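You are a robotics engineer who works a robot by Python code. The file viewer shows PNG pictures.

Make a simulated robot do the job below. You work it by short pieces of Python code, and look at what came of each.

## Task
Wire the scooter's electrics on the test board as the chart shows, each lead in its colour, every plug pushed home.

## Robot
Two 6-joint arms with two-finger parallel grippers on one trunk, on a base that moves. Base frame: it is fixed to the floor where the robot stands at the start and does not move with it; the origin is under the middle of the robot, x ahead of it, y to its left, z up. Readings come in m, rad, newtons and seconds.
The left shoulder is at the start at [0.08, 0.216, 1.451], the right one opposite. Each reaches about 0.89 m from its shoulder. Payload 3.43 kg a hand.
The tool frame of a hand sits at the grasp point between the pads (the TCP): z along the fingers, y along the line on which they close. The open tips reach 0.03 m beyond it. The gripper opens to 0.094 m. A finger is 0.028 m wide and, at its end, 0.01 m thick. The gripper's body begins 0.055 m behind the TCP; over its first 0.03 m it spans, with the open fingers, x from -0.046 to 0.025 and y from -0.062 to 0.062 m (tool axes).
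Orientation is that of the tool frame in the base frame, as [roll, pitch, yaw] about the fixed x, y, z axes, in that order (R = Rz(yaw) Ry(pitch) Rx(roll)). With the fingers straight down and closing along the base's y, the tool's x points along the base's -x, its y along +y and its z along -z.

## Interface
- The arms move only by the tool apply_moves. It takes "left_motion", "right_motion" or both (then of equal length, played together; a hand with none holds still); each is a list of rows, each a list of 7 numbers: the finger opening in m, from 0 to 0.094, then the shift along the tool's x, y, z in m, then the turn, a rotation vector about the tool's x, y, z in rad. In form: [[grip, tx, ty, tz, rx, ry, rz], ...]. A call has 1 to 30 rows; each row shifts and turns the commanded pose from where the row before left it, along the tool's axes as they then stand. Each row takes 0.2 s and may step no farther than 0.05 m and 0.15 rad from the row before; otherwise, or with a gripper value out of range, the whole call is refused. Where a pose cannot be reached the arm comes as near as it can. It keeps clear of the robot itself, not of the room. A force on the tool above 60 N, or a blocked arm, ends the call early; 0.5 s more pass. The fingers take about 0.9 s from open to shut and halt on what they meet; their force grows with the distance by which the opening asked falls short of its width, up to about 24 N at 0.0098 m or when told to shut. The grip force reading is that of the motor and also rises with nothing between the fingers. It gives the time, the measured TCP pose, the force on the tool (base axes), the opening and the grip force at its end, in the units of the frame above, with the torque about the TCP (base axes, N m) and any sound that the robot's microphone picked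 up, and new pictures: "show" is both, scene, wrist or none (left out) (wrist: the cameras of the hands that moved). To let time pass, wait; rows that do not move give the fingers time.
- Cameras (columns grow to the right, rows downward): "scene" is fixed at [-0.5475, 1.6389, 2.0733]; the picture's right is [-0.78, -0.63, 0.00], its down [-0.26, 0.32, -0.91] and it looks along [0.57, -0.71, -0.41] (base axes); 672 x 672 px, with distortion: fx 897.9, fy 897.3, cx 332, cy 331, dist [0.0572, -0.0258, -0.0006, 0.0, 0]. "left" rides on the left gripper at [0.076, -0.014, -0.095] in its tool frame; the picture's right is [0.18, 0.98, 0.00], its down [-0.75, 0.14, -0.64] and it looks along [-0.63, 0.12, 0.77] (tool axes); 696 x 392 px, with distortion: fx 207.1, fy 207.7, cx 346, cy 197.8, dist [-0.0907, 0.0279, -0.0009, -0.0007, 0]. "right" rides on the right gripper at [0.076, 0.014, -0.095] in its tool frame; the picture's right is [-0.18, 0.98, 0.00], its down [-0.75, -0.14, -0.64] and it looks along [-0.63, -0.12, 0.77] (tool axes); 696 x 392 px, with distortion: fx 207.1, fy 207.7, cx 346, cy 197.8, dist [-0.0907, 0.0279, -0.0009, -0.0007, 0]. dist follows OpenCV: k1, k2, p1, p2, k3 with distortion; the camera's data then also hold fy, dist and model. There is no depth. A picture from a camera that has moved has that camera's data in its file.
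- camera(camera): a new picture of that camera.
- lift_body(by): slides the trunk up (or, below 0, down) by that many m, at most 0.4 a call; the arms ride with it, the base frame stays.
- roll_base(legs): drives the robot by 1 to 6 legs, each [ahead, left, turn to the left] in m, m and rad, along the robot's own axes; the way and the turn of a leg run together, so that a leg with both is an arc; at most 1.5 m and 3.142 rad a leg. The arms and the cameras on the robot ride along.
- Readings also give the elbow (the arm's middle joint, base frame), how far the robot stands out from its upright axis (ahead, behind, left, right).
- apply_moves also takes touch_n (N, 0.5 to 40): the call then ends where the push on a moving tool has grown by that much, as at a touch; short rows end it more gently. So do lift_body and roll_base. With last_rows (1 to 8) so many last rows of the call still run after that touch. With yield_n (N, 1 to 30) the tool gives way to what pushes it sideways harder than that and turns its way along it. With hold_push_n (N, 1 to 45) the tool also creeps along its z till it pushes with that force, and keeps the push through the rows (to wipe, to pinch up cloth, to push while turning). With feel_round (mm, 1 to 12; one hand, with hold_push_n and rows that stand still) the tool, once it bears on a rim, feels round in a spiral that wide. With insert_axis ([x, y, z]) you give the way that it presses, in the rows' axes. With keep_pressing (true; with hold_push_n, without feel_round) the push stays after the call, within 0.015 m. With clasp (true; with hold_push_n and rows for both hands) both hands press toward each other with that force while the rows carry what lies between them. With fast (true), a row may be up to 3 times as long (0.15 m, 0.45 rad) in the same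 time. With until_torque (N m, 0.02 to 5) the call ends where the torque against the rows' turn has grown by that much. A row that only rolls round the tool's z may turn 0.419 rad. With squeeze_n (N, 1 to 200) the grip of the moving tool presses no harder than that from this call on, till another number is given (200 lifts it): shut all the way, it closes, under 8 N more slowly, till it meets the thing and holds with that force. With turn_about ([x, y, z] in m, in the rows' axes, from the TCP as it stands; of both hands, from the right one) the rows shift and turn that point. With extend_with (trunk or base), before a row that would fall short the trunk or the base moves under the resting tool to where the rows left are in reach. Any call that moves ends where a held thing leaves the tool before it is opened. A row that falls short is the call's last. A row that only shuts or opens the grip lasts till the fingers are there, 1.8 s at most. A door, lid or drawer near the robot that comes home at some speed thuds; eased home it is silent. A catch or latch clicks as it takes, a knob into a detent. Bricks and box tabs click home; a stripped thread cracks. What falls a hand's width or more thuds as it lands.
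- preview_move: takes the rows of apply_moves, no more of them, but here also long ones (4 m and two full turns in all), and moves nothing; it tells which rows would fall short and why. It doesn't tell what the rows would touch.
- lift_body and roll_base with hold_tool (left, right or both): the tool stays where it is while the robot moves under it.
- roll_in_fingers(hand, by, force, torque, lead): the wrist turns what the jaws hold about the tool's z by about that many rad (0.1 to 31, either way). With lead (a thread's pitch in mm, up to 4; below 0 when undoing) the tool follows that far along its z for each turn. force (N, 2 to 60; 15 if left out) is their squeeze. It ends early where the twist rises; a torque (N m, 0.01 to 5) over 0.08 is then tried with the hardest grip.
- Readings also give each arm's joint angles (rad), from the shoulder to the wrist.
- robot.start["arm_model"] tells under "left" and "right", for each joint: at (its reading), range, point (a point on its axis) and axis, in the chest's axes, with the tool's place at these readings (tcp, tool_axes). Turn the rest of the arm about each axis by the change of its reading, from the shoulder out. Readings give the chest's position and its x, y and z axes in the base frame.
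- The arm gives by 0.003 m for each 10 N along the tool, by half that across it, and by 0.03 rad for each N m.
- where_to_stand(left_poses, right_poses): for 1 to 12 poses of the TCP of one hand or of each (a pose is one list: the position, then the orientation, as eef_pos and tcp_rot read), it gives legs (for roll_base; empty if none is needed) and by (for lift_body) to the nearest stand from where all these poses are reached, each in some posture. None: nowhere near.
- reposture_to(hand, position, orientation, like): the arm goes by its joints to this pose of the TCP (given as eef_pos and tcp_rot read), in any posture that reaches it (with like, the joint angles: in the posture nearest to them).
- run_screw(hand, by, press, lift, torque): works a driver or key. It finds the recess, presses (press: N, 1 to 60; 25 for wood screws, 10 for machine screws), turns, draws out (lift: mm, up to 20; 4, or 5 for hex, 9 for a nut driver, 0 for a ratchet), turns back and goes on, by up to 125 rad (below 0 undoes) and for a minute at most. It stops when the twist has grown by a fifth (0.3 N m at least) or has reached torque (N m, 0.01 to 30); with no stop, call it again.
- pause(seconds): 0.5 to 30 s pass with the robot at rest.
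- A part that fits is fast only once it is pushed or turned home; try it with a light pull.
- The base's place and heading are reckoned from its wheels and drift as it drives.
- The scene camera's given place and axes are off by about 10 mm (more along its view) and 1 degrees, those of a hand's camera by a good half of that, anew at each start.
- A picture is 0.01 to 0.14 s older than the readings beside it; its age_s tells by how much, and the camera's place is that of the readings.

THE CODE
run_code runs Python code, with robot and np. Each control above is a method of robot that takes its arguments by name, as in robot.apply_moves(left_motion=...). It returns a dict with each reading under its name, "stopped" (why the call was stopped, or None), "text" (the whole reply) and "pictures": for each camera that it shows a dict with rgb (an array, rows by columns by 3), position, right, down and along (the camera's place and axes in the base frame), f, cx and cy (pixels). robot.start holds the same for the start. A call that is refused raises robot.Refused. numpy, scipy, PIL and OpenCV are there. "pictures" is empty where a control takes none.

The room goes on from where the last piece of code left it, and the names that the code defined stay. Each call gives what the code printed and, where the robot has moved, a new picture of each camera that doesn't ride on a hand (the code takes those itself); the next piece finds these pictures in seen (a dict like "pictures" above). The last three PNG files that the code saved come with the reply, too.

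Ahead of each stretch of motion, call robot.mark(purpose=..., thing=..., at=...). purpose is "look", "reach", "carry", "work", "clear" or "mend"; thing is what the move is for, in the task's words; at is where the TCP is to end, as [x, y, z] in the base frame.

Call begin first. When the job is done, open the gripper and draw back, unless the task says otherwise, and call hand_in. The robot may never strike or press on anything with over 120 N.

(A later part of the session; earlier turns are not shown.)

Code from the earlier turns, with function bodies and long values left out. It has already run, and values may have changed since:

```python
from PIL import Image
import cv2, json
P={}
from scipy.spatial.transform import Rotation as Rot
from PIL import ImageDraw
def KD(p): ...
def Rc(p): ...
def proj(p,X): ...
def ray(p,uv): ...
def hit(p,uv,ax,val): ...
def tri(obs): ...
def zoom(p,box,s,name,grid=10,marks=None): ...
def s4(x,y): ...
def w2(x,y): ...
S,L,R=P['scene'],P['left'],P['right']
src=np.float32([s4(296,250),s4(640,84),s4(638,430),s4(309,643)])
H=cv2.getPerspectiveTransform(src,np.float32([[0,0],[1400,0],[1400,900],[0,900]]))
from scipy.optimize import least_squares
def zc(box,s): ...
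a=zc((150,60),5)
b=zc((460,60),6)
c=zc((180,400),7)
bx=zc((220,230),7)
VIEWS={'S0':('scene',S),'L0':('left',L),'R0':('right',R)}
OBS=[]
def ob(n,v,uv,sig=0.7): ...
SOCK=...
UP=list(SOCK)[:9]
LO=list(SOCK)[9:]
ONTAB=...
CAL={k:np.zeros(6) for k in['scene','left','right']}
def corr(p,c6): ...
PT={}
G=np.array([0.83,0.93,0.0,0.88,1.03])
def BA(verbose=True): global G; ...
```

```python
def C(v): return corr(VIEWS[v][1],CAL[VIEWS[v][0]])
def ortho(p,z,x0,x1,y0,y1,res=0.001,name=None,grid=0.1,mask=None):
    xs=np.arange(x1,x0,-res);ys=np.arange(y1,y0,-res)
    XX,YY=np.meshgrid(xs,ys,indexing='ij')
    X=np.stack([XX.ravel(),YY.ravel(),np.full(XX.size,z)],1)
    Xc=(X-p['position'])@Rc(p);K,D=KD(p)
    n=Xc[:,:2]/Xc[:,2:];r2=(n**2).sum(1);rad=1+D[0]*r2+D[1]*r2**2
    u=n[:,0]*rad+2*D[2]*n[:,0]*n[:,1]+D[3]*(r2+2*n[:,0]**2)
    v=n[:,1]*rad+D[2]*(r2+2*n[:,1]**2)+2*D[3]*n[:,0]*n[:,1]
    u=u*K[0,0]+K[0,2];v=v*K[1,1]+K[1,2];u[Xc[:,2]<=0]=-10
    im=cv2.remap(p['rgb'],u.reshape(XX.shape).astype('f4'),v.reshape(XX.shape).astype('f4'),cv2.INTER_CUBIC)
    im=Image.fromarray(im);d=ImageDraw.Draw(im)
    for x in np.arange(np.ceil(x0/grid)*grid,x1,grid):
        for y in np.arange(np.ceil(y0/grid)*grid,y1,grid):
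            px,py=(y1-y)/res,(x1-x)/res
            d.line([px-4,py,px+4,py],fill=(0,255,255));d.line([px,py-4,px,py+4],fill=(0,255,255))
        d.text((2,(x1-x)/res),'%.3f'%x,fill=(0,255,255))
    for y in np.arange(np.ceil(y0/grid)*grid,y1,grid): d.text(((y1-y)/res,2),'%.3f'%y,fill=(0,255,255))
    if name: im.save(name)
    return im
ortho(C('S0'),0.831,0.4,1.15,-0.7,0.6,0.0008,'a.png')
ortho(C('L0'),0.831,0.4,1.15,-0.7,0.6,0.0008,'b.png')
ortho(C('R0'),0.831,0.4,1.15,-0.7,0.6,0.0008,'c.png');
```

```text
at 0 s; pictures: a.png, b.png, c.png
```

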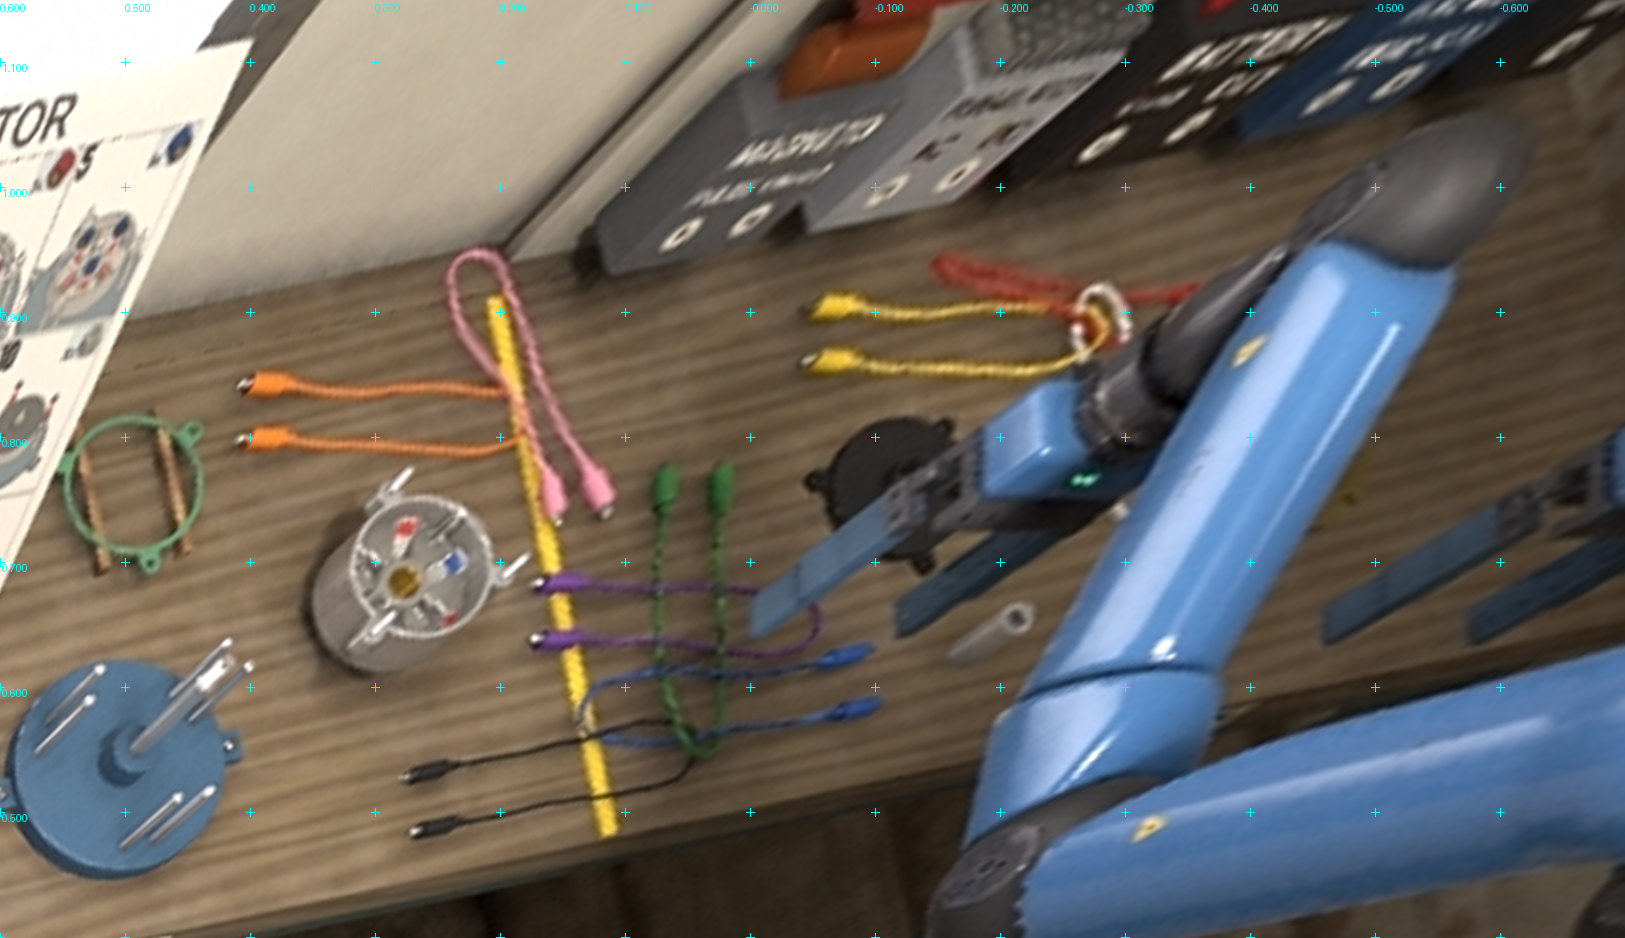

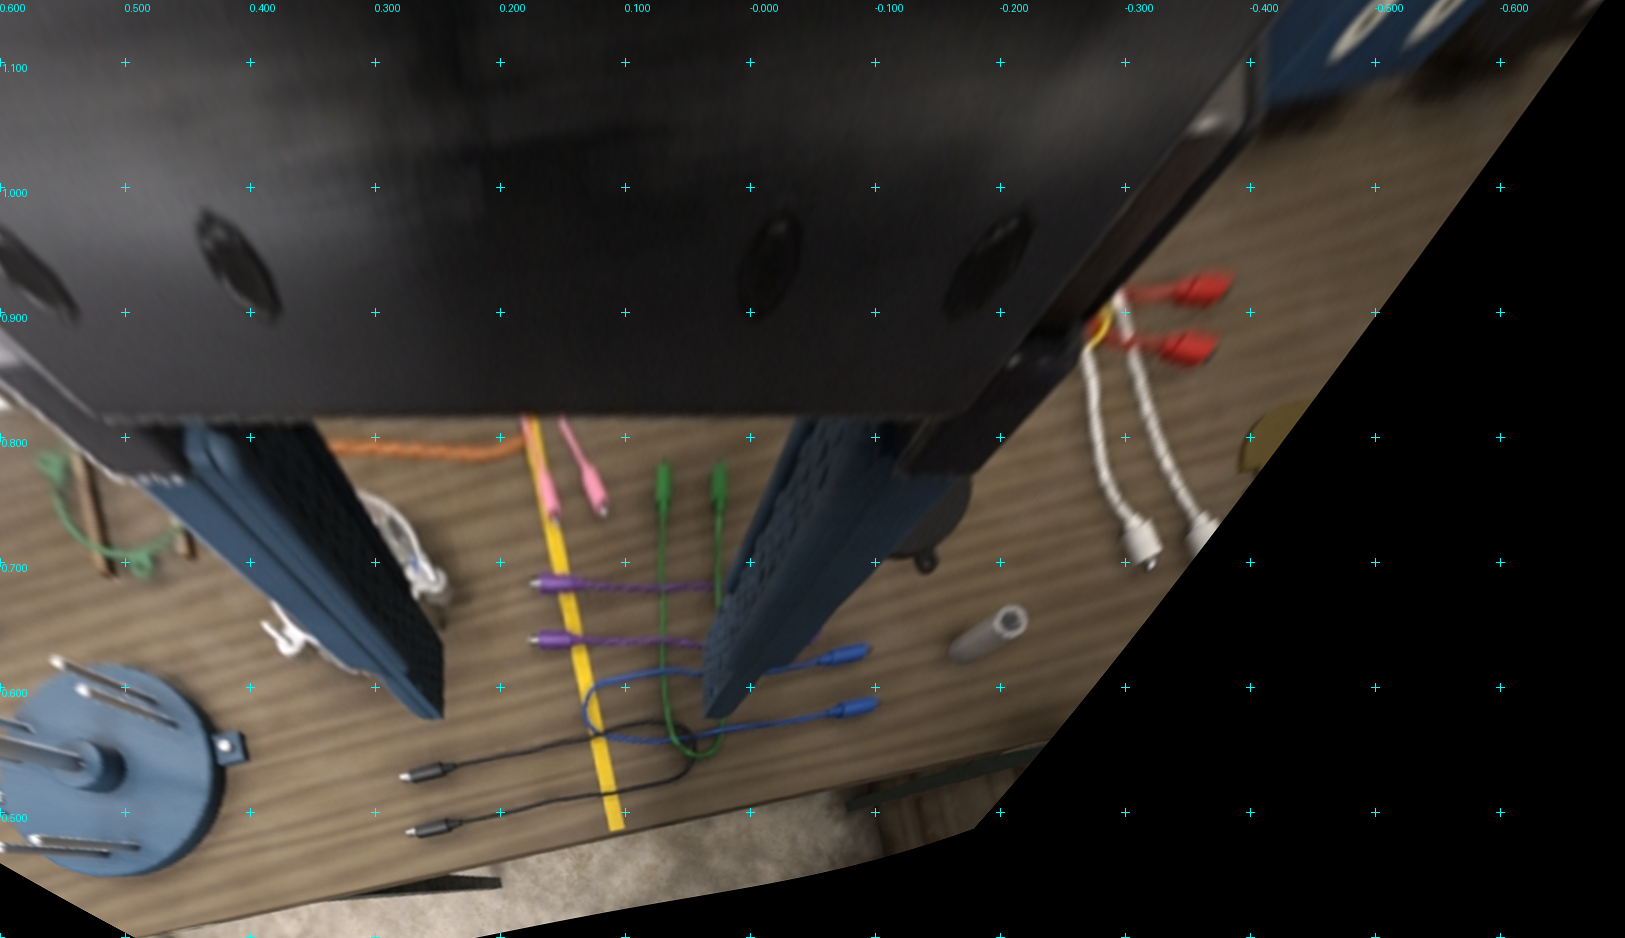

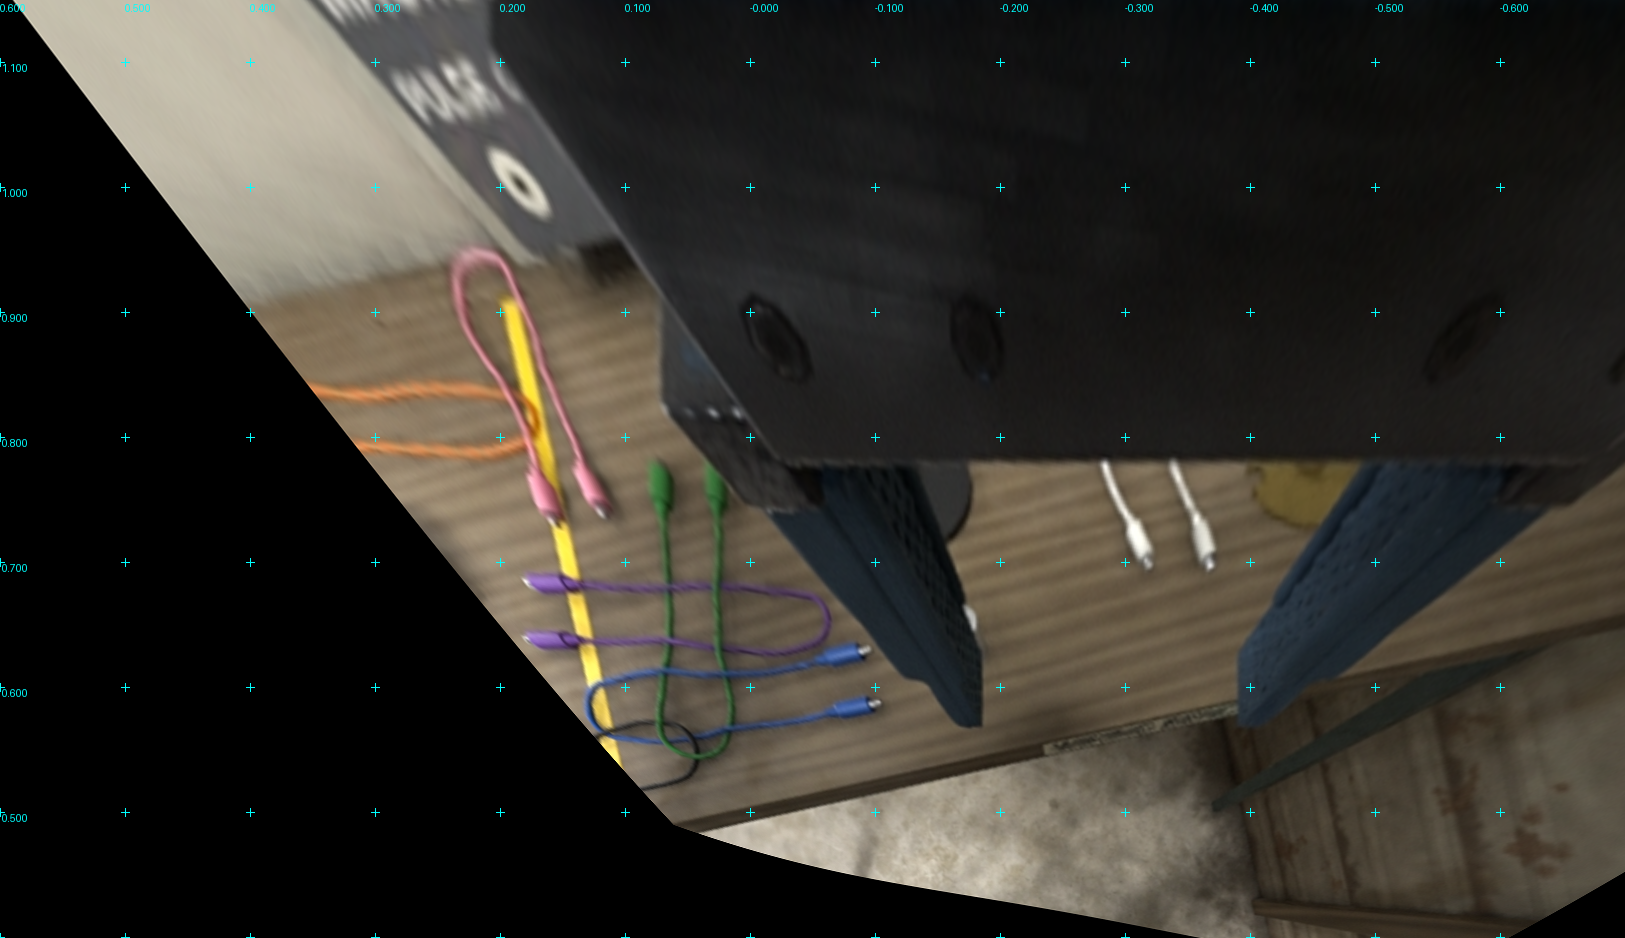

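```python
import time
AM=robot.start['arm_model'];JI=[0,1,3,4,5,6]
def rv(v): 
    v=np.asarray(v,float);t=np.linalg.norm(v)
    if t<1e-12: return np.eye(3)
    k=v/t;K=np.array([[0,-k[2],k[1]],[k[2],0,-k[0]],[-k[1],k[0],0]]);return np.eye(3)+np.sin(t)*K+(1-np.cos(t))*K@K
def Rz(t): return rv([0,0,t])
def logR(M): return Rot.from_matrix(M).as_rotvec()
MD={h:dict(at=np.array(AM[h]['at'])[JI],rng=np.array(AM[h]['range'])[JI],pt=np.array(AM[h]['point'])[JI],ax=np.array(AM[h]['axis'])[JI],tcp=np.array(AM[h]['tcp']),R=np.array(AM[h]['tool_axes']).T) for h in AM}
def fk(h,q,full=False):
    m=MD[h];Rr=np.eye(3);t=np.zeros(3);pts=[];axs=[]
    for i in range(6):
        p=Rr@m['pt'][i]+t;ax=Rr@m['ax'][i];ax=ax/np.linalg.norm(ax);pts.append(p);axs.append(ax)
        Ri=rv(ax*(q[i]-m['at'][i]));Rr=Ri@Rr;t=Ri@(t-p)+p
    pos=Rr@m['tcp']+t;Rt=Rr@m['R']
    return (pos,Rt,np.array(pts),np.array(axs)) if full else (pos,Rt)
def ik(h,pos,Rt,q0,n=60):
    q=np.array(q0,float);rng=MD[h]['rng']
    for it in range(n):
        p,Rq,pts,axs=fk(h,q,True)
        e=np.r_[pos-p,0.3*logR(Rt@Rq.T)]
        if np.linalg.norm(e)<2e-5: break
        J=np.vstack([np.cross(axs,p-pts).T,0.3*axs.T])
        dq=J.T@np.linalg.solve(J@J.T+1e-4*np.eye(6),e)
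        dq*=min(1,0.4/np.abs(dq).max());q=np.clip(q+dq,rng[:,0],rng[:,1])
    return q,np.linalg.norm(e)
def margin(h,q): r=MD[h]['rng'];return np.minimum(q-r[:,0],r[:,1]-q).min()
TH=0.207;ZT=0.827
def W(u,v,z): return Rz(TH)@np.array([u,v,z])
def B(X): return Rz(-TH)@np.array(X)
def toolR(psi,a,roll=0.):
    # psi: plug heading in base frame, a: tilt of the fingers toward the plug's tip
    M=np.array([[-np.cos(a),0,-np.sin(a)],[0,1,0],[np.sin(a),0,-np.cos(a)]]).T
    return Rz(psi)@rv([roll,0,0])@M
def solve(h,pos,Rt,stand):
    cp,hd=stand
    pl=Rz(-hd)@(pos-cp);Rl=Rz(-hd)@Rt;best=None
    for q5 in(0,2,-2):
        q0=MD[h]['at'].copy();q0[5]=q5;q0[1]=0.6;q0[2]=1.;q0[4]=-1.2
        q,e=ik(h,pl,Rl,q0)
        if best is None or e<best[1]-1e-4: best=(q,e)
        if e<1e-4: break
    return best
for n in SOCK: print(n,B(PT[n]).round(3),end='; ')
print()
for nm,uv in [('legL',(305,600)),('legR',(465,455))]: print(nm,B(hit(C('S0'),uv,2,0.78)))
print('legR foot',B(hit(C('S0'),(462,555),2,0.0)))
D=np.deg2rad
for ub in(0.12,0.2):
  for zc_ in(1.45,1.35):
    print('ub',ub,'z',zc_)
    for z in(0.877,1.025):
        s=''
        for dv in np.arange(-0.3,0.61,0.1):
            Rt=toolR(TH,D(40));pos=W(0.9135-0.022,dv,z)-Rt@np.array([0.008,0,0.026])
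            q,e=solve('left',pos,Rt,(W(ub,0,zc_),TH));s+=' %.1f:%s'%(dv,'%.2f'%margin('left',q) if e<1e-3 else '--')
        print('  ',z,s)
zoom(S,(330,200,672,672),3,'a.png',grid=50)
```

```text
coil_in [ 0.913 -0.091  1.023]; su_coil [ 0.913 -0.22   1.024]; su_pulse [ 0.913 -0.275  1.025]; su_power [ 0.912 -0.332  1.025]; ks_spark [ 0.912 -0.455  1.025]; ks_feed [ 0.912 -0.509  1.026]; ks_lamp [ 0.911 -0.563  1.026]; ks_horn [ 0.911 -0.617  1.027]; lamp_in [ 0.911 -0.764  1.026]; mag_pulse [ 0.914 -0.079  0.875]; mag_charge [ 0.913 -0.133  0.875]; reg_ac [ 0.913 -0.239  0.876]; reg_dc [ 0.913 -0.293  0.876]; bat_charge [ 0.912 -0.407  0.877]; bat_out [ 0.912 -0.474  0.878]; fuse_feed [ 0.911 -0.584  0.877]; fuse_load [ 0.911 -0.636  0.878]; horn_in [ 0.911 -0.762  0.88 ]; 
legL [0.503  0.3928 0.78  ]
legR [ 0.3814 -0.296   0.78  ]
legR foot [ 0.5258 -0.8619  0.    ]
ub 0.12 z 1.45
   0.877  -0.3:-- -0.2:-- -0.1:-- 0.0:-- 0.1:0.18 0.2:0.51 0.3:0.41 0.4:-- 0.5:-- 0.6:--
   1.025  -0.3:-- -0.2:-- -0.1:0.43 0.0:0.92 0.1:0.91 0.2:0.90 0.3:0.91 0.4:0.94 0.5:0.66 0.6:--
ub 0.12 z 1.35
   0.877  -0.3:-- -0.2:-- -0.1:-- 0.0:0.74 0.1:0.97 0.2:1.04 0.3:1.00 0.4:0.83 0.5:0.24 0.6:--
   1.025  -0.3:-- -0.2:-- -0.1:0.81 0.0:0.70 0.1:0.65 0.2:0.64 0.3:0.65 0.4:0.68 0.5:0.76 0.6:--
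ub 0.2 z 1.45
   0.877  -0.3:-- -0.2:-- -0.1:-- 0.0:0.84 0.1:1.04 0.2:1.12 0.3:1.08 0.4:0.92 0.5:0.53 0.6:--
   1.025  -0.3:-- -0.2:0.55 -0.1:0.82 0.0:0.77 0.1:0.76 0.2:0.75 0.3:0.75 0.4:0.76 0.5:0.80 0.6:0.78
ub 0.2 z 1.35
   0.877  -0.3:-- -0.2:-- -0.1:0.94 0.0:0.91 0.1:0.89 0.2:0.89 0.3:0.89 0.4:0.90 0.5:0.93 0.6:0.54
   1.025  -0.3:-- -0.2:0.70 -0.1:0.58 0.0:0.52 0.1:0.49 0.2:0.48 0.3:0.48 0.4:0.50 0.5:0.55 0.6:0.65
at 0 s; pictures: a.png
```

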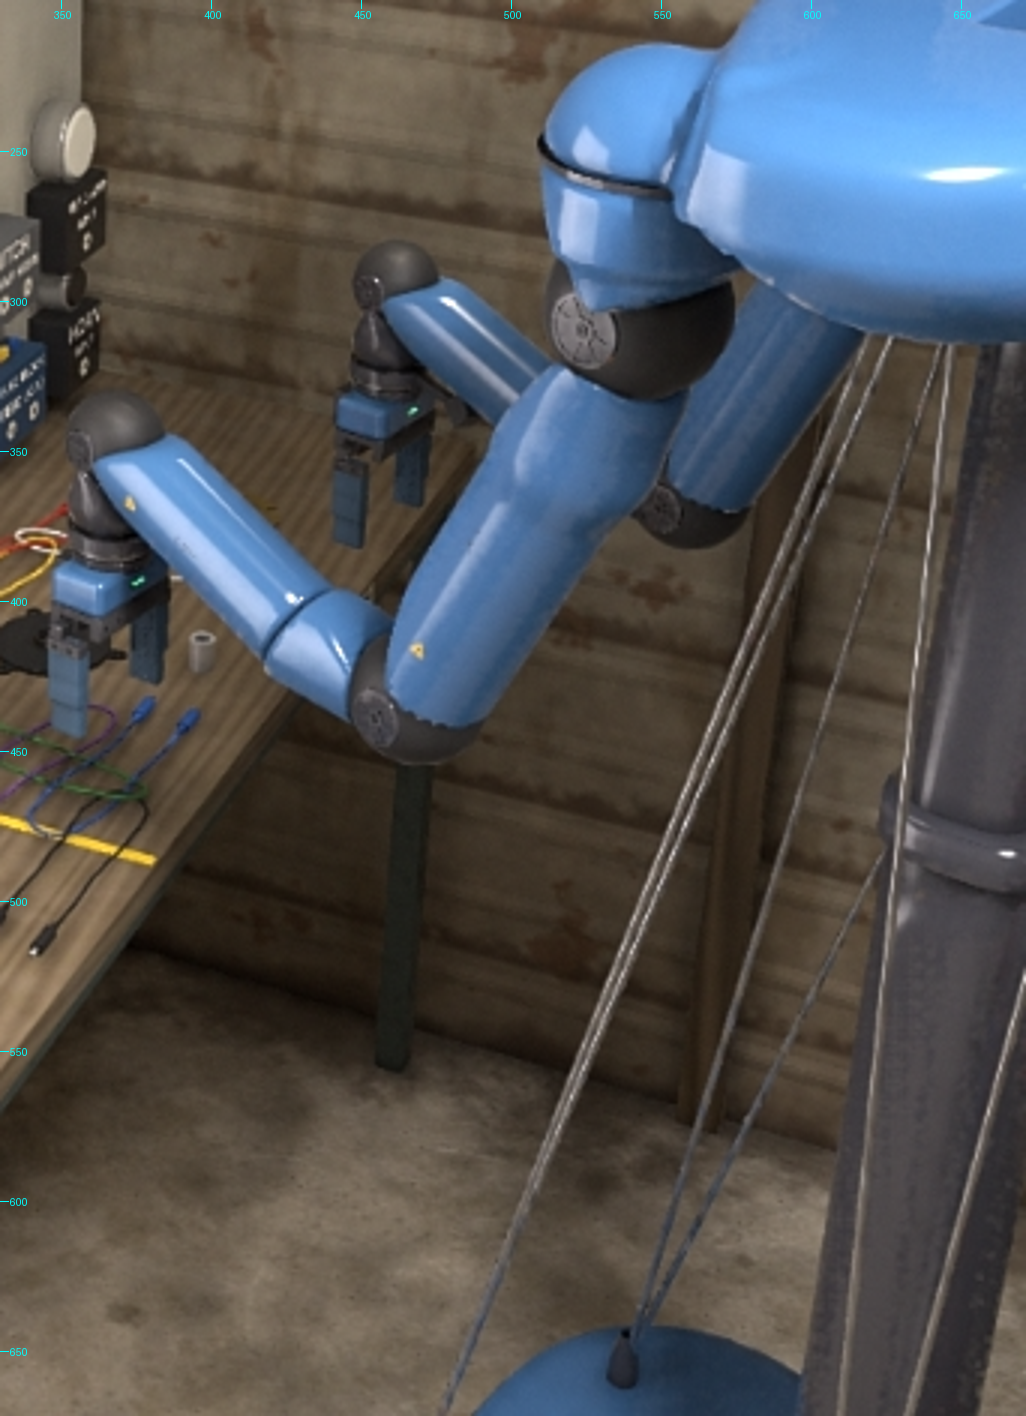

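```python
PL=dict(grn=[(0.762,0.070,0),(0.762,0.026,0)],pur=[(0.637,0.160,90),(0.682,0.160,90)],blk=[(0.487,0.256,100),(0.532,0.261,100)],org=[(0.843,0.385,90),(0.798,0.385,90)],
 yel=[(0.905,-0.068,90),(0.862,-0.068,90)],blu=[(0.583,-0.084,-78),(0.625,-0.077,-78)],red=[(0.92,-0.36,-85),(0.87,-0.35,-85)],pnk=[(0.757,0.125,205),(0.753,0.162,195)],wht=[(0.715,-0.31,205),(0.715,-0.362,195)])
def pickpose(x,y,psi,a):
    Rt=toolR(psi,a);return np.array([x,y,ZT+0.0055])-Rt@np.array([0.008,0,0.026]),Rt
vbs=np.arange(0.3,-0.51,-0.1)
for ub,zc_ in[(0.2,1.40),(0.27,1.40)]:
  print('ub',ub,'z',zc_,vbs)
  for n in PL:
    x,y,ps=PL[n][0];pos,Rt=pickpose(x,y,D(ps),D(35))
    for h in('left','right'):
        s=''
        for vb in vbs:
            q,e=solve(h,pos,Rt,(W(ub,vb,zc_),TH));s+=' %5s'%('%.2f'%margin(h,q) if e<1e-3 else '--')
        print(n,h[0],s)
```

```text
ub 0.2 z 1.4 [ 0.3  0.2  0.1 -0.  -0.1 -0.2 -0.3 -0.4 -0.5]
grn l     --    --  0.90  0.97  0.97  0.94  0.92  0.88  0.83
grn r   0.97  0.93  0.93  0.86  0.82  0.83    --    --    --
pur l     --    --  0.25  0.16  0.20  0.31  0.47  0.62  0.76
pur r   0.23  0.36  0.52  0.67  0.80  0.94  0.70    --    --
blk l   0.12    --    --  0.02  0.19  0.42  0.62  0.76  0.86
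blk r   0.26  0.49  0.67  0.79  0.89  0.81    --    --    --
org l     --    --    --    --    --    --    --    --    --
org r     --    --    --    --    --    --    --    --    --
yel l     --    --    --    --    --    --    --    --  0.18
yel r     --    --    --    --  0.37  0.41    --    --    --
blu l     --  0.50  0.91  0.82  0.70  0.55  0.36  0.16  0.01
blu r   0.66  0.50  0.29  0.10    --    --  0.04    --    --
red l     --    --    --    --    --    --    --    --    --
red r     --    --    --    --  0.33  0.51  0.33    --    --
pnk l     --    --    --    --    --    --    --    --    --
pnk r     --    --    --    --    --    --    --    --    --
wht l     --    --    --    --    --    --    --  0.13    --
wht r     --    --  0.35  0.07    --    --    --    --  0.15
ub 0.27 z 1.4 [ 0.3  0.2  0.1 -0.  -0.1 -0.2 -0.3 -0.4 -0.5]
grn l     --  0.57  0.91  0.89  0.86  0.75  0.72  0.79  0.75
grn r   0.81  0.73  0.73  0.81  0.73  0.70  0.78    --    --
pur l     --    --  0.09  0.05  0.12  0.27  0.46  0.65  0.78
pur r   0.16  0.32  0.52  0.69  0.82  0.92  0.89    --    --
blk l   0.00    --    --    --  0.17  0.49  0.55  0.69  0.81
blk r   0.26  0.50  0.58  0.75  0.77  0.68  0.40    --    --
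org l     --    --    --  0.58  0.64  0.76  0.62    --    --
org r   0.67  0.77  0.48    --    --    --    --    --    --
yel l     --    --    --    --    --    --    --  0.47  0.52
yel r     --    --  0.52  0.48  0.55  0.66  0.80  0.64    --
blu l     --  0.69  0.78  0.85  0.70  0.58  0.39  0.12    --
blu r   0.66  0.56  0.30  0.05    --    --    --    --    --
red l     --    --    --    --    --    --    --  0.72  0.60
red r     --    --    --  0.72  0.55  0.42  0.32  0.29    --
pnk l     --    --    --    --  0.13  0.03    --    --    --
pnk r   0.09  0.02    --    --    --    --    --    --    --
wht l     --    --    --    --    --    --  0.22  0.03    --
wht r     --    --  0.15    --    --    --    --    --    --
at 0 s; pictures: none, as the robot has not moved
```

```python
st=robot.start
def pose(r,h): return np.array(r[h+'_eef_pos']),Rot.from_euler('xyz',r[h+'_tcp_rot']).as_matrix()
print(repr(st['left_eef_pos']),repr(st['left_tcp_rot']))
def toolcam(p,pos,Rt):
    q=dict(p);q['position']=Rt.T@(p['position']-pos);M=Rt.T@Rc(p);q['right'],q['down'],q['along']=M.T;return q
for h,v,nm in(('left','L0','a.png'),('right','R0','b.png')):
    pos,Rt=pose(st,h);tc=toolcam(C(v),pos,Rt)
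    print(h,tc['position'],toolcam(VIEWS[v][1],pos,Rt)['position'])
    M=[[x,y,0.03] for x in(-.014,.014) for y in(-.047,.047,-.057,.057)]+[[.014,y,0] for y in(-.047,.047)]+[[.025,y,-.055] for y in(-.05,.05)]
    g=(255*(VIEWS[v][1]['rgb']/255.)**0.6).astype('u1')
    zoom(g,(90,110,560,350),3,nm,grid=20,marks=proj(tc,M))
pos,Rt=pose(st,'left')
M=[pos+Rt@np.array(m) for m in [[x,.047+.01,0.03] for x in(-.014,.014)]+[[x,.062,-.055] for x in(-.046,.025)]+[[0,0,-.205]]]
zoom((255*(S['rgb']/255.)**0.7).astype('u1'),(330,325,410,455),8,'c.png',marks=proj(C('S0'),M));
```

```text
[0.5226, 0.1386, 0.9995] [3.141, 0.0, 3.141]
left [ 0.0783 -0.0116 -0.0933] [ 0.0755 -0.0144 -0.0944]
right [ 0.0736  0.0119 -0.0955] [ 0.0756  0.0142 -0.0946]
at 0 s; pictures: a.png, b.png, c.png
```

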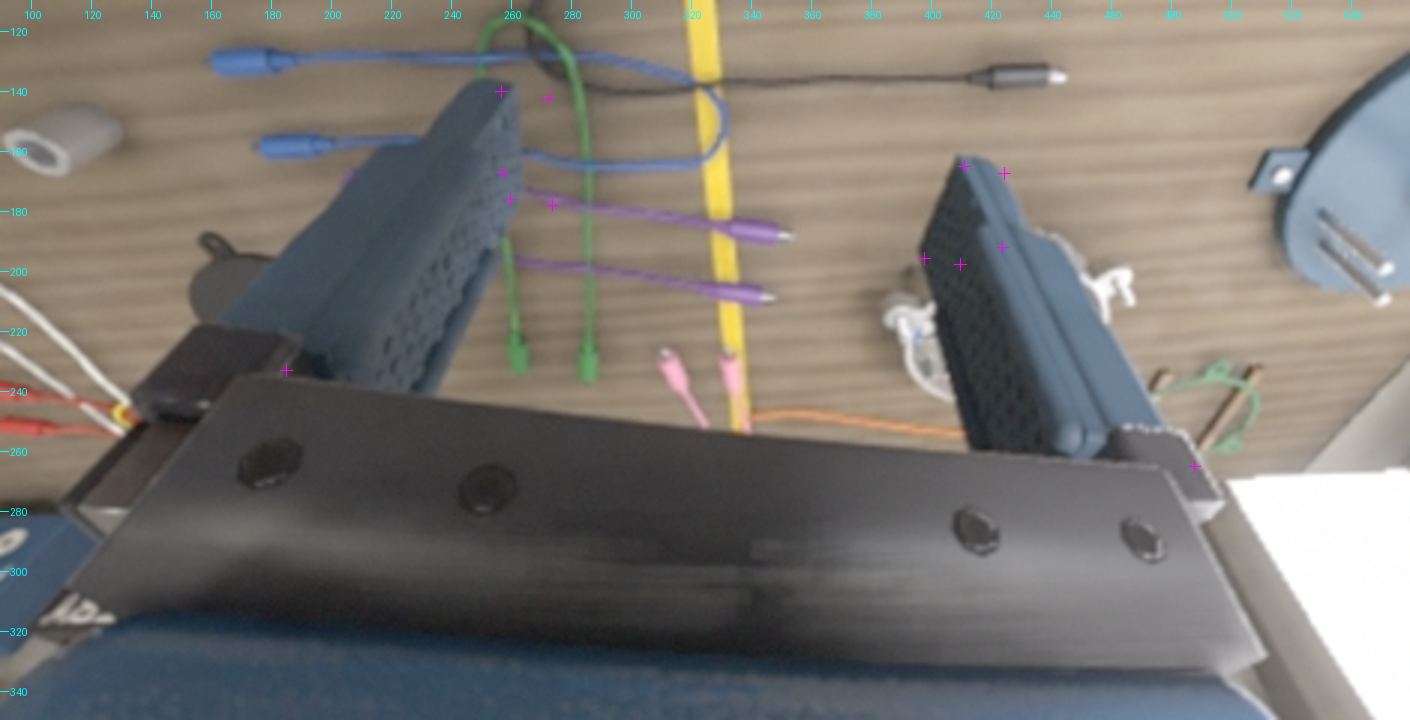

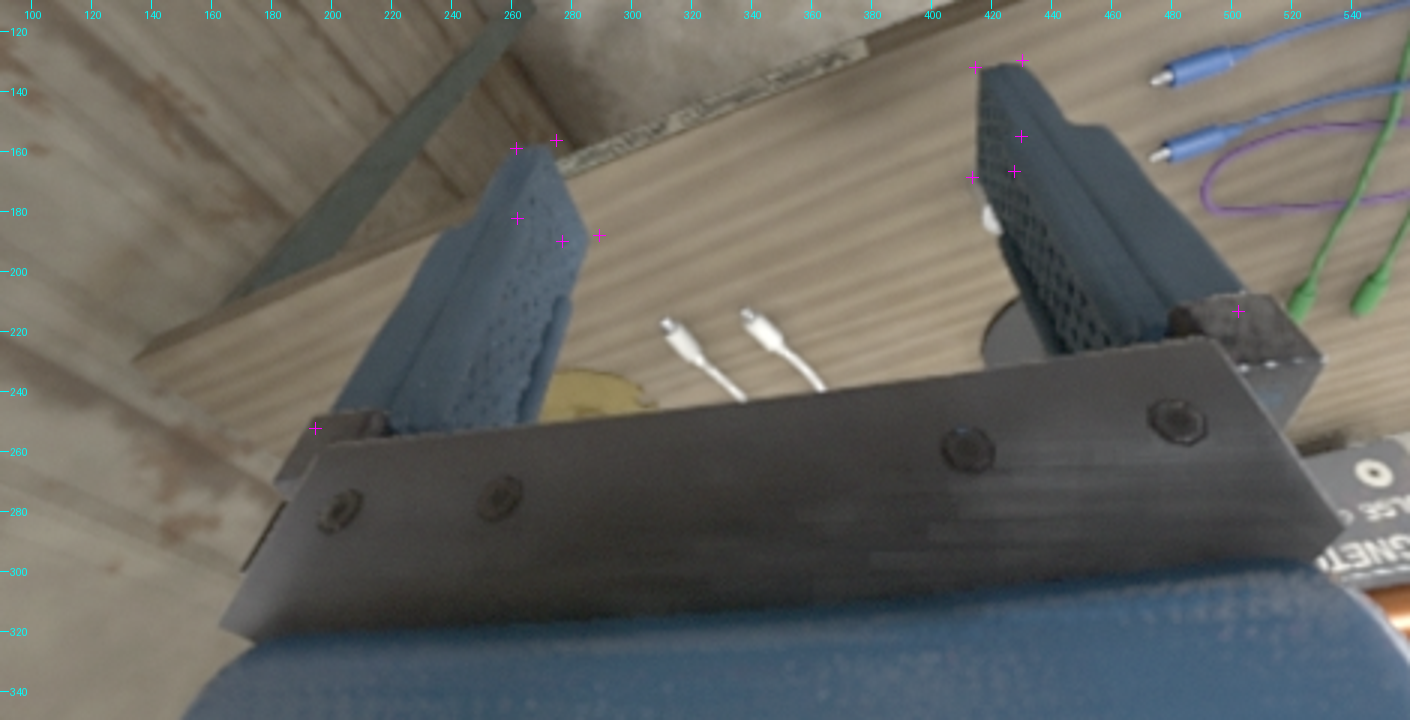

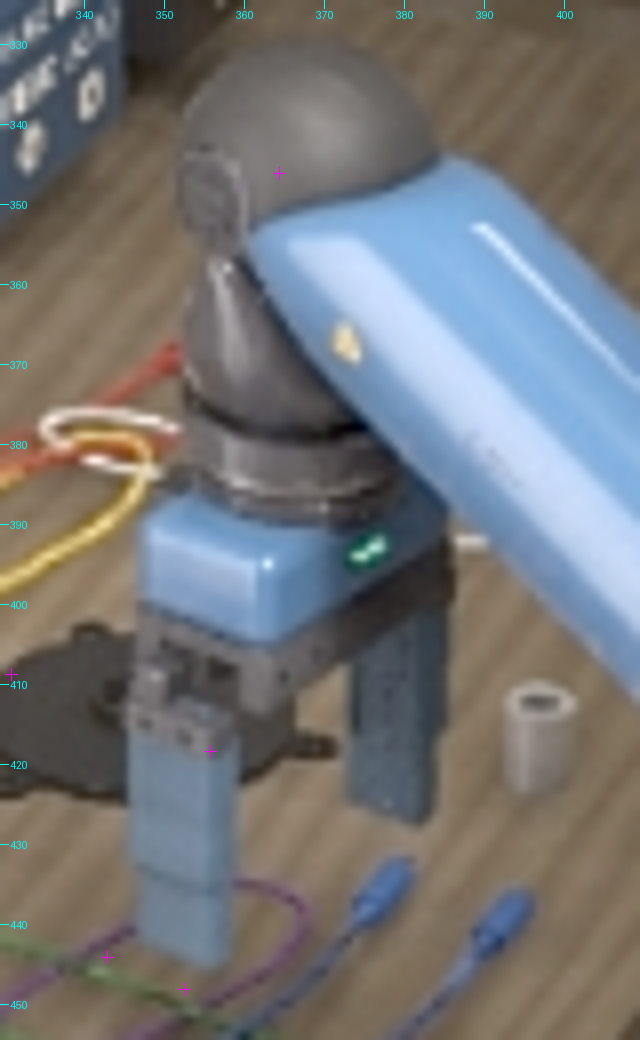

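```python
def gam(rgb,g=0.6): return (255*(rgb/255.)**g).astype('u1')
def tile(ims,name,cols=None):
    cols=cols or len(ims);w=max(i.width for i in ims);h=max(i.height for i in ims)
    T=Image.new('RGB',(w*cols,h*((len(ims)+cols-1)//cols)))
    for k,i in enumerate(ims): T.paste(i,((k%cols)*w,(k//cols)*h))
    T.save(name);return T
ims=[zoom(gam(L['rgb']),(230,125,280,205),8,'/tmp/t.png'),zoom(gam(L['rgb']),(385,145,435,225),8,'/tmp/t.png'),zoom(gam(R['rgb']),(245,145,295,225),8,'/tmp/t.png'),zoom(gam(R['rgb']),(400,120,450,200),8,'/tmp/t.png')]
tile(ims,'a.png')
ims=[zoom(gam(S['rgb'],.7),(338,405,393,455),12,'/tmp/t.png'),zoom(gam(S['rgb'],.7),(430,340,485,390),12,'/tmp/t.png')]
tile(ims,'b.png');
```

```text
at 0 s; pictures: a.png, t.png, b.png
```

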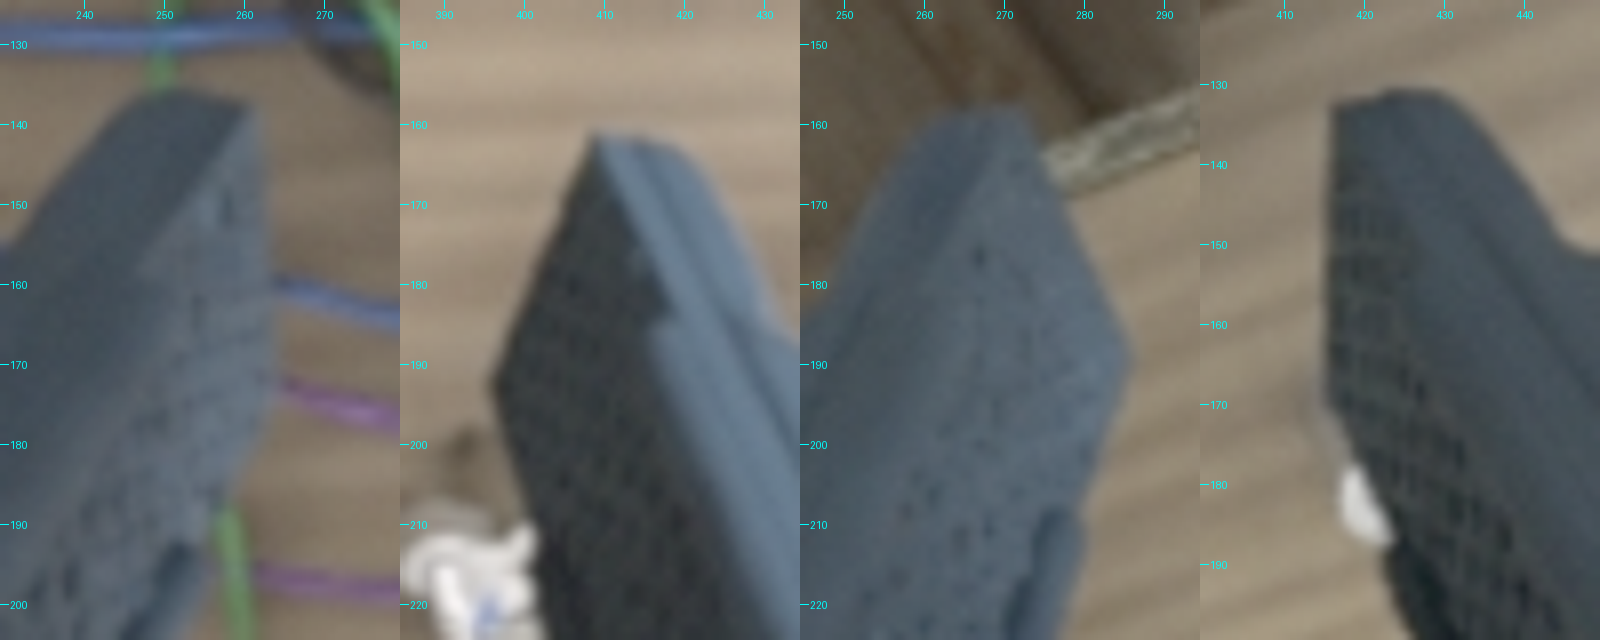

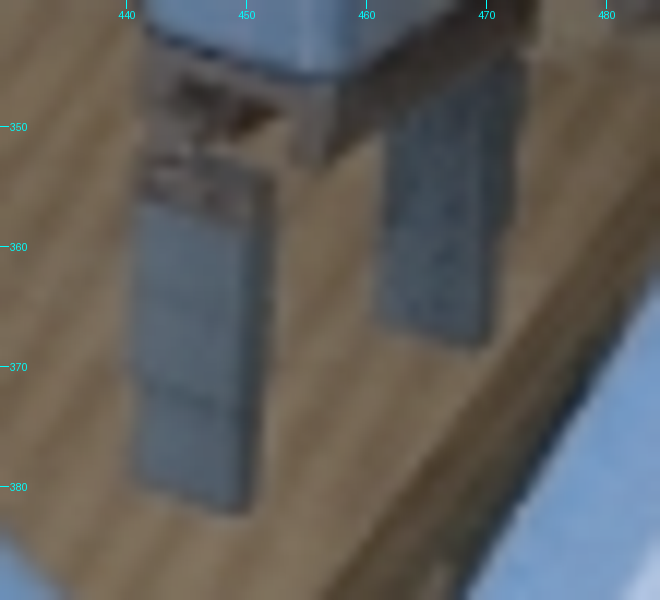

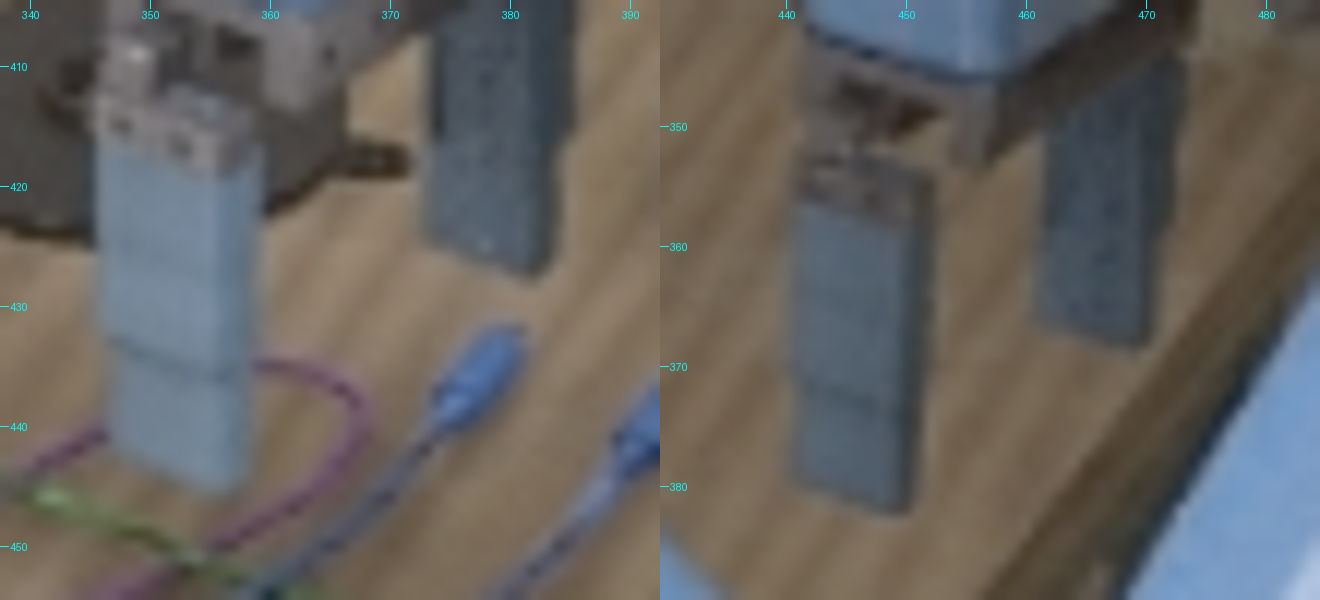

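```python
def zoom(p,box,s,name=None,grid=10,marks=None):
    box=[int(round(t)) for t in box]
    im=Image.fromarray(p['rgb'] if isinstance(p,dict) else p).crop(box)
    im=im.resize((im.width*s,im.height*s),Image.BICUBIC)
    d=ImageDraw.Draw(im)
    if grid:
        for u in range((box[0]//grid+1)*grid,box[2],grid):
            x=(u-box[0]+.5)*s; d.line([x,0,x,8],fill=(0,255,255)); d.text((x-8,9),str(u),fill=(0,255,255))
        for v in range((box[1]//grid+1)*grid,box[3],grid):
            y=(v-box[1]+.5)*s; d.line([0,y,8,y],fill=(0,255,255)); d.text((10,y-5),str(v),fill=(0,255,255))
    if marks is not None:
        for u,v in marks:
            x=(u-box[0]+.5)*s;y=(v-box[1]+.5)*s
            d.line([x-4,y,x+4,y],fill=(255,0,255));d.line([x,y-4,x,y+4],fill=(255,0,255))
    if name: im.save(name)
    return im
PLs,PRs=pose(st,'left'),pose(st,'right')
FOB=[('L0',PLs,1,-.047,(260.8,137.6)),('L0',PLs,-1,-.047,(264.2,173.5)),('L0',PLs,1,.047,(408.6,160.8)),('L0',PLs,-1,.047,(395.6,192.3)),
('R0',PRs,1,-.0471,(272,157.6)),('R0',PRs,-1,-.0471,(286.2,189)),('R0',PRs,1,.0471,(415.8,132.3)),('R0',PRs,-1,.0471,(414.8,169)),
('S0',PLs,-1,-.047,(372.9,424.4)),('S0',PLs,1,-.047,(381.7,427.8)),('S0',PLs,-1,.057,(346.5,442.8)),('S0',PLs,1,.057,(355.8,446)),
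('S0',PRs,-1,-.047,(460.8,366.3)),('S0',PRs,1,-.047,(468.8,368.7)),('S0',PRs,-1,.057,(440.6,379.7)),('S0',PRs,1,.057,(448.8,382.4))]
G=np.array([0.827,0.974,-0.205,0.014,0.027,0.0])
def BA(verbose=True):
    global G
    names=sorted({o[0] for o in OBS})
    x0=[CAL['scene'],CAL['left'],CAL['right'],G]
    for n in names:
        if n not in PT:
            oo=[(C(o[1]),o[2]) for o in OBS if o[0]==n]
            PT[n]=tri(oo)[0] if len(oo)>1 else hit(oo[0][0],oo[0][1],2,G[0]+.0055)
        x0.append(PT[n])
    x0=np.concatenate(x0);ix={n:i for i,n in enumerate(names)}
    byv={}
    for o in OBS: byv.setdefault(o[1],[]).append(o)
    def f(x,det=False):
        cal=dict(scene=x[:6],left=x[6:12],right=x[12:18]);g=x[18:24];X=x[24:].reshape(-1,3)
        r=[];Dd=[];Q={v:corr(VIEWS[v][1],cal[VIEWS[v][0]]) for v in set(byv)|{o[0] for o in FOB}}
        for v,oo in byv.items():
            e=proj(Q[v],X[[ix[o[0]] for o in oo]])-np.array([o[2] for o in oo])
            r.append((e/np.array([o[3] for o in oo])[:,None]).ravel())
            Dd+=[(o[0],v,ee) for o,ee in zip(oo,e)]
        for v,(pos,Rt),sx,y,uv in FOB:
            e=proj(Q[v],pos+Rt@np.array([sx*g[3],y+np.sign(y)*g[5],g[4]]))[0]-uv
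            r.append(e/0.6);Dd.append(('fing',v,e))
        if det: return Dd
        r.append(cal['scene']/np.array([.01,.01,.02,.015,.015,.015]))
        for h in('left','right'): r.append(cal[h]/np.array([.004,.004,.006,.008,.008,.008]))
        r.append([(X[ix[n],2]-g[0]-h)/.001 for n,h in ONTAB.items() if n in ix])
        r.append([(X[ix[n],0]-g[1]-g[2]*(X[ix[n],1]+.2))/.0005 for n in SOCK])
        r.append([(X[ix[n],2]-X[ix[gr[0]],2])/.0005 for gr in(UP,LO) for n in gr[1:]])
        r.append([g[5]/.001,(g[4]-.03)/.004])
        return np.concatenate(r)
    s=least_squares(f,x0,loss='soft_l1',x_scale=0.01)
    x=s.x;CAL['scene'],CAL['left'],CAL['right']=x[:6],x[6:12],x[12:18];G=x[18:24]
    for n in names: PT[n]=x[24:].reshape(-1,3)[ix[n]]
    if verbose:
        print('cost',s.cost,CAL,'G',G)
        for n,v,e in f(x,True):
            if np.abs(e).max()>1.0: print(' res',n,v,e.round(1))
BA()
for n in SOCK: print(n,B(PT[n]).round(4),end='; ')
print(np.arctan(-G[2]),np.arctan2(*(PT['tapeF']-PT['tapeN'])[[1,0]]))
```

```text
cost 12.946096628956358 {'scene': array([-0.0183,  0.0007, -0.008 , -0.0045,  0.0213,  0.0023]), 'left': array([0.0077, 0.0004, 0.0054, 0.0002, 0.0011, 0.0089]), 'right': array([-0.0003,  0.0017,  0.003 , -0.012 ,  0.0056,  0.0038])} G [ 0.8212  0.9859 -0.2089  0.0135  0.029   0.0005]
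coil_in [ 0.9239 -0.0896  1.0201]; su_coil [ 0.9239 -0.2211  1.0201]; su_pulse [ 0.9239 -0.2783  1.0201]; su_power [ 0.9238 -0.3364  1.0201]; ks_spark [ 0.9236 -0.4622  1.02  ]; ks_feed [ 0.9236 -0.5185  1.0201]; ks_lamp [ 0.9235 -0.5742  1.0201]; ks_horn [ 0.9235 -0.6299  1.0201]; lamp_in [ 0.9232 -0.7786  1.02  ]; mag_pulse [ 0.9241 -0.078   0.8698]; mag_charge [ 0.924  -0.1327  0.8698]; reg_ac [ 0.9239 -0.2413  0.8698]; reg_dc [ 0.9238 -0.297   0.8698]; bat_charge [ 0.9237 -0.4131  0.8698]; bat_out [ 0.9237 -0.4825  0.8698]; fuse_feed [ 0.9235 -0.5943  0.8697]; fuse_load [ 0.9234 -0.6489  0.8698]; horn_in [ 0.9233 -0.7798  0.8698]; 0.2059075905135534 0.21262017916285347
at 0 s; pictures: none, as the robot has not moved
```

```python
ZT=0.821;TH=0.208
def rotcam(p,th,org=(0,0,0)):
    q=dict(p);q['position']=Rz(-th)@(p['position']-np.array(org));M=Rz(-th)@Rc(p);q['right'],q['down'],q['along']=M.T;return q
def orthoB(p,u0,u1,v0,v1,res=0.001,name=None,grid=0.05,z=None):
    return ortho(rotcam(p,TH),ZT+0.0055 if z is None else z,u0,u1,v0,v1,res,name,grid)
orthoB(C('S0'),0.45,1.0,-0.7,0.35,0.0007,'a.png')
i1=orthoB(C('L0'),0.51,0.61,0.1,0.2,0.0002,grid=0.01);i2=orthoB(C('R0'),0.53,0.63,-0.25,-0.15,0.0002,grid=0.01);i3=orthoB(C('L0'),0.63,0.73,-0.02,0.08,0.0002,grid=0.01)
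tile([i1,i2,i3],'b.png');
```

```text
at 0 s; pictures: a.png, b.png
```

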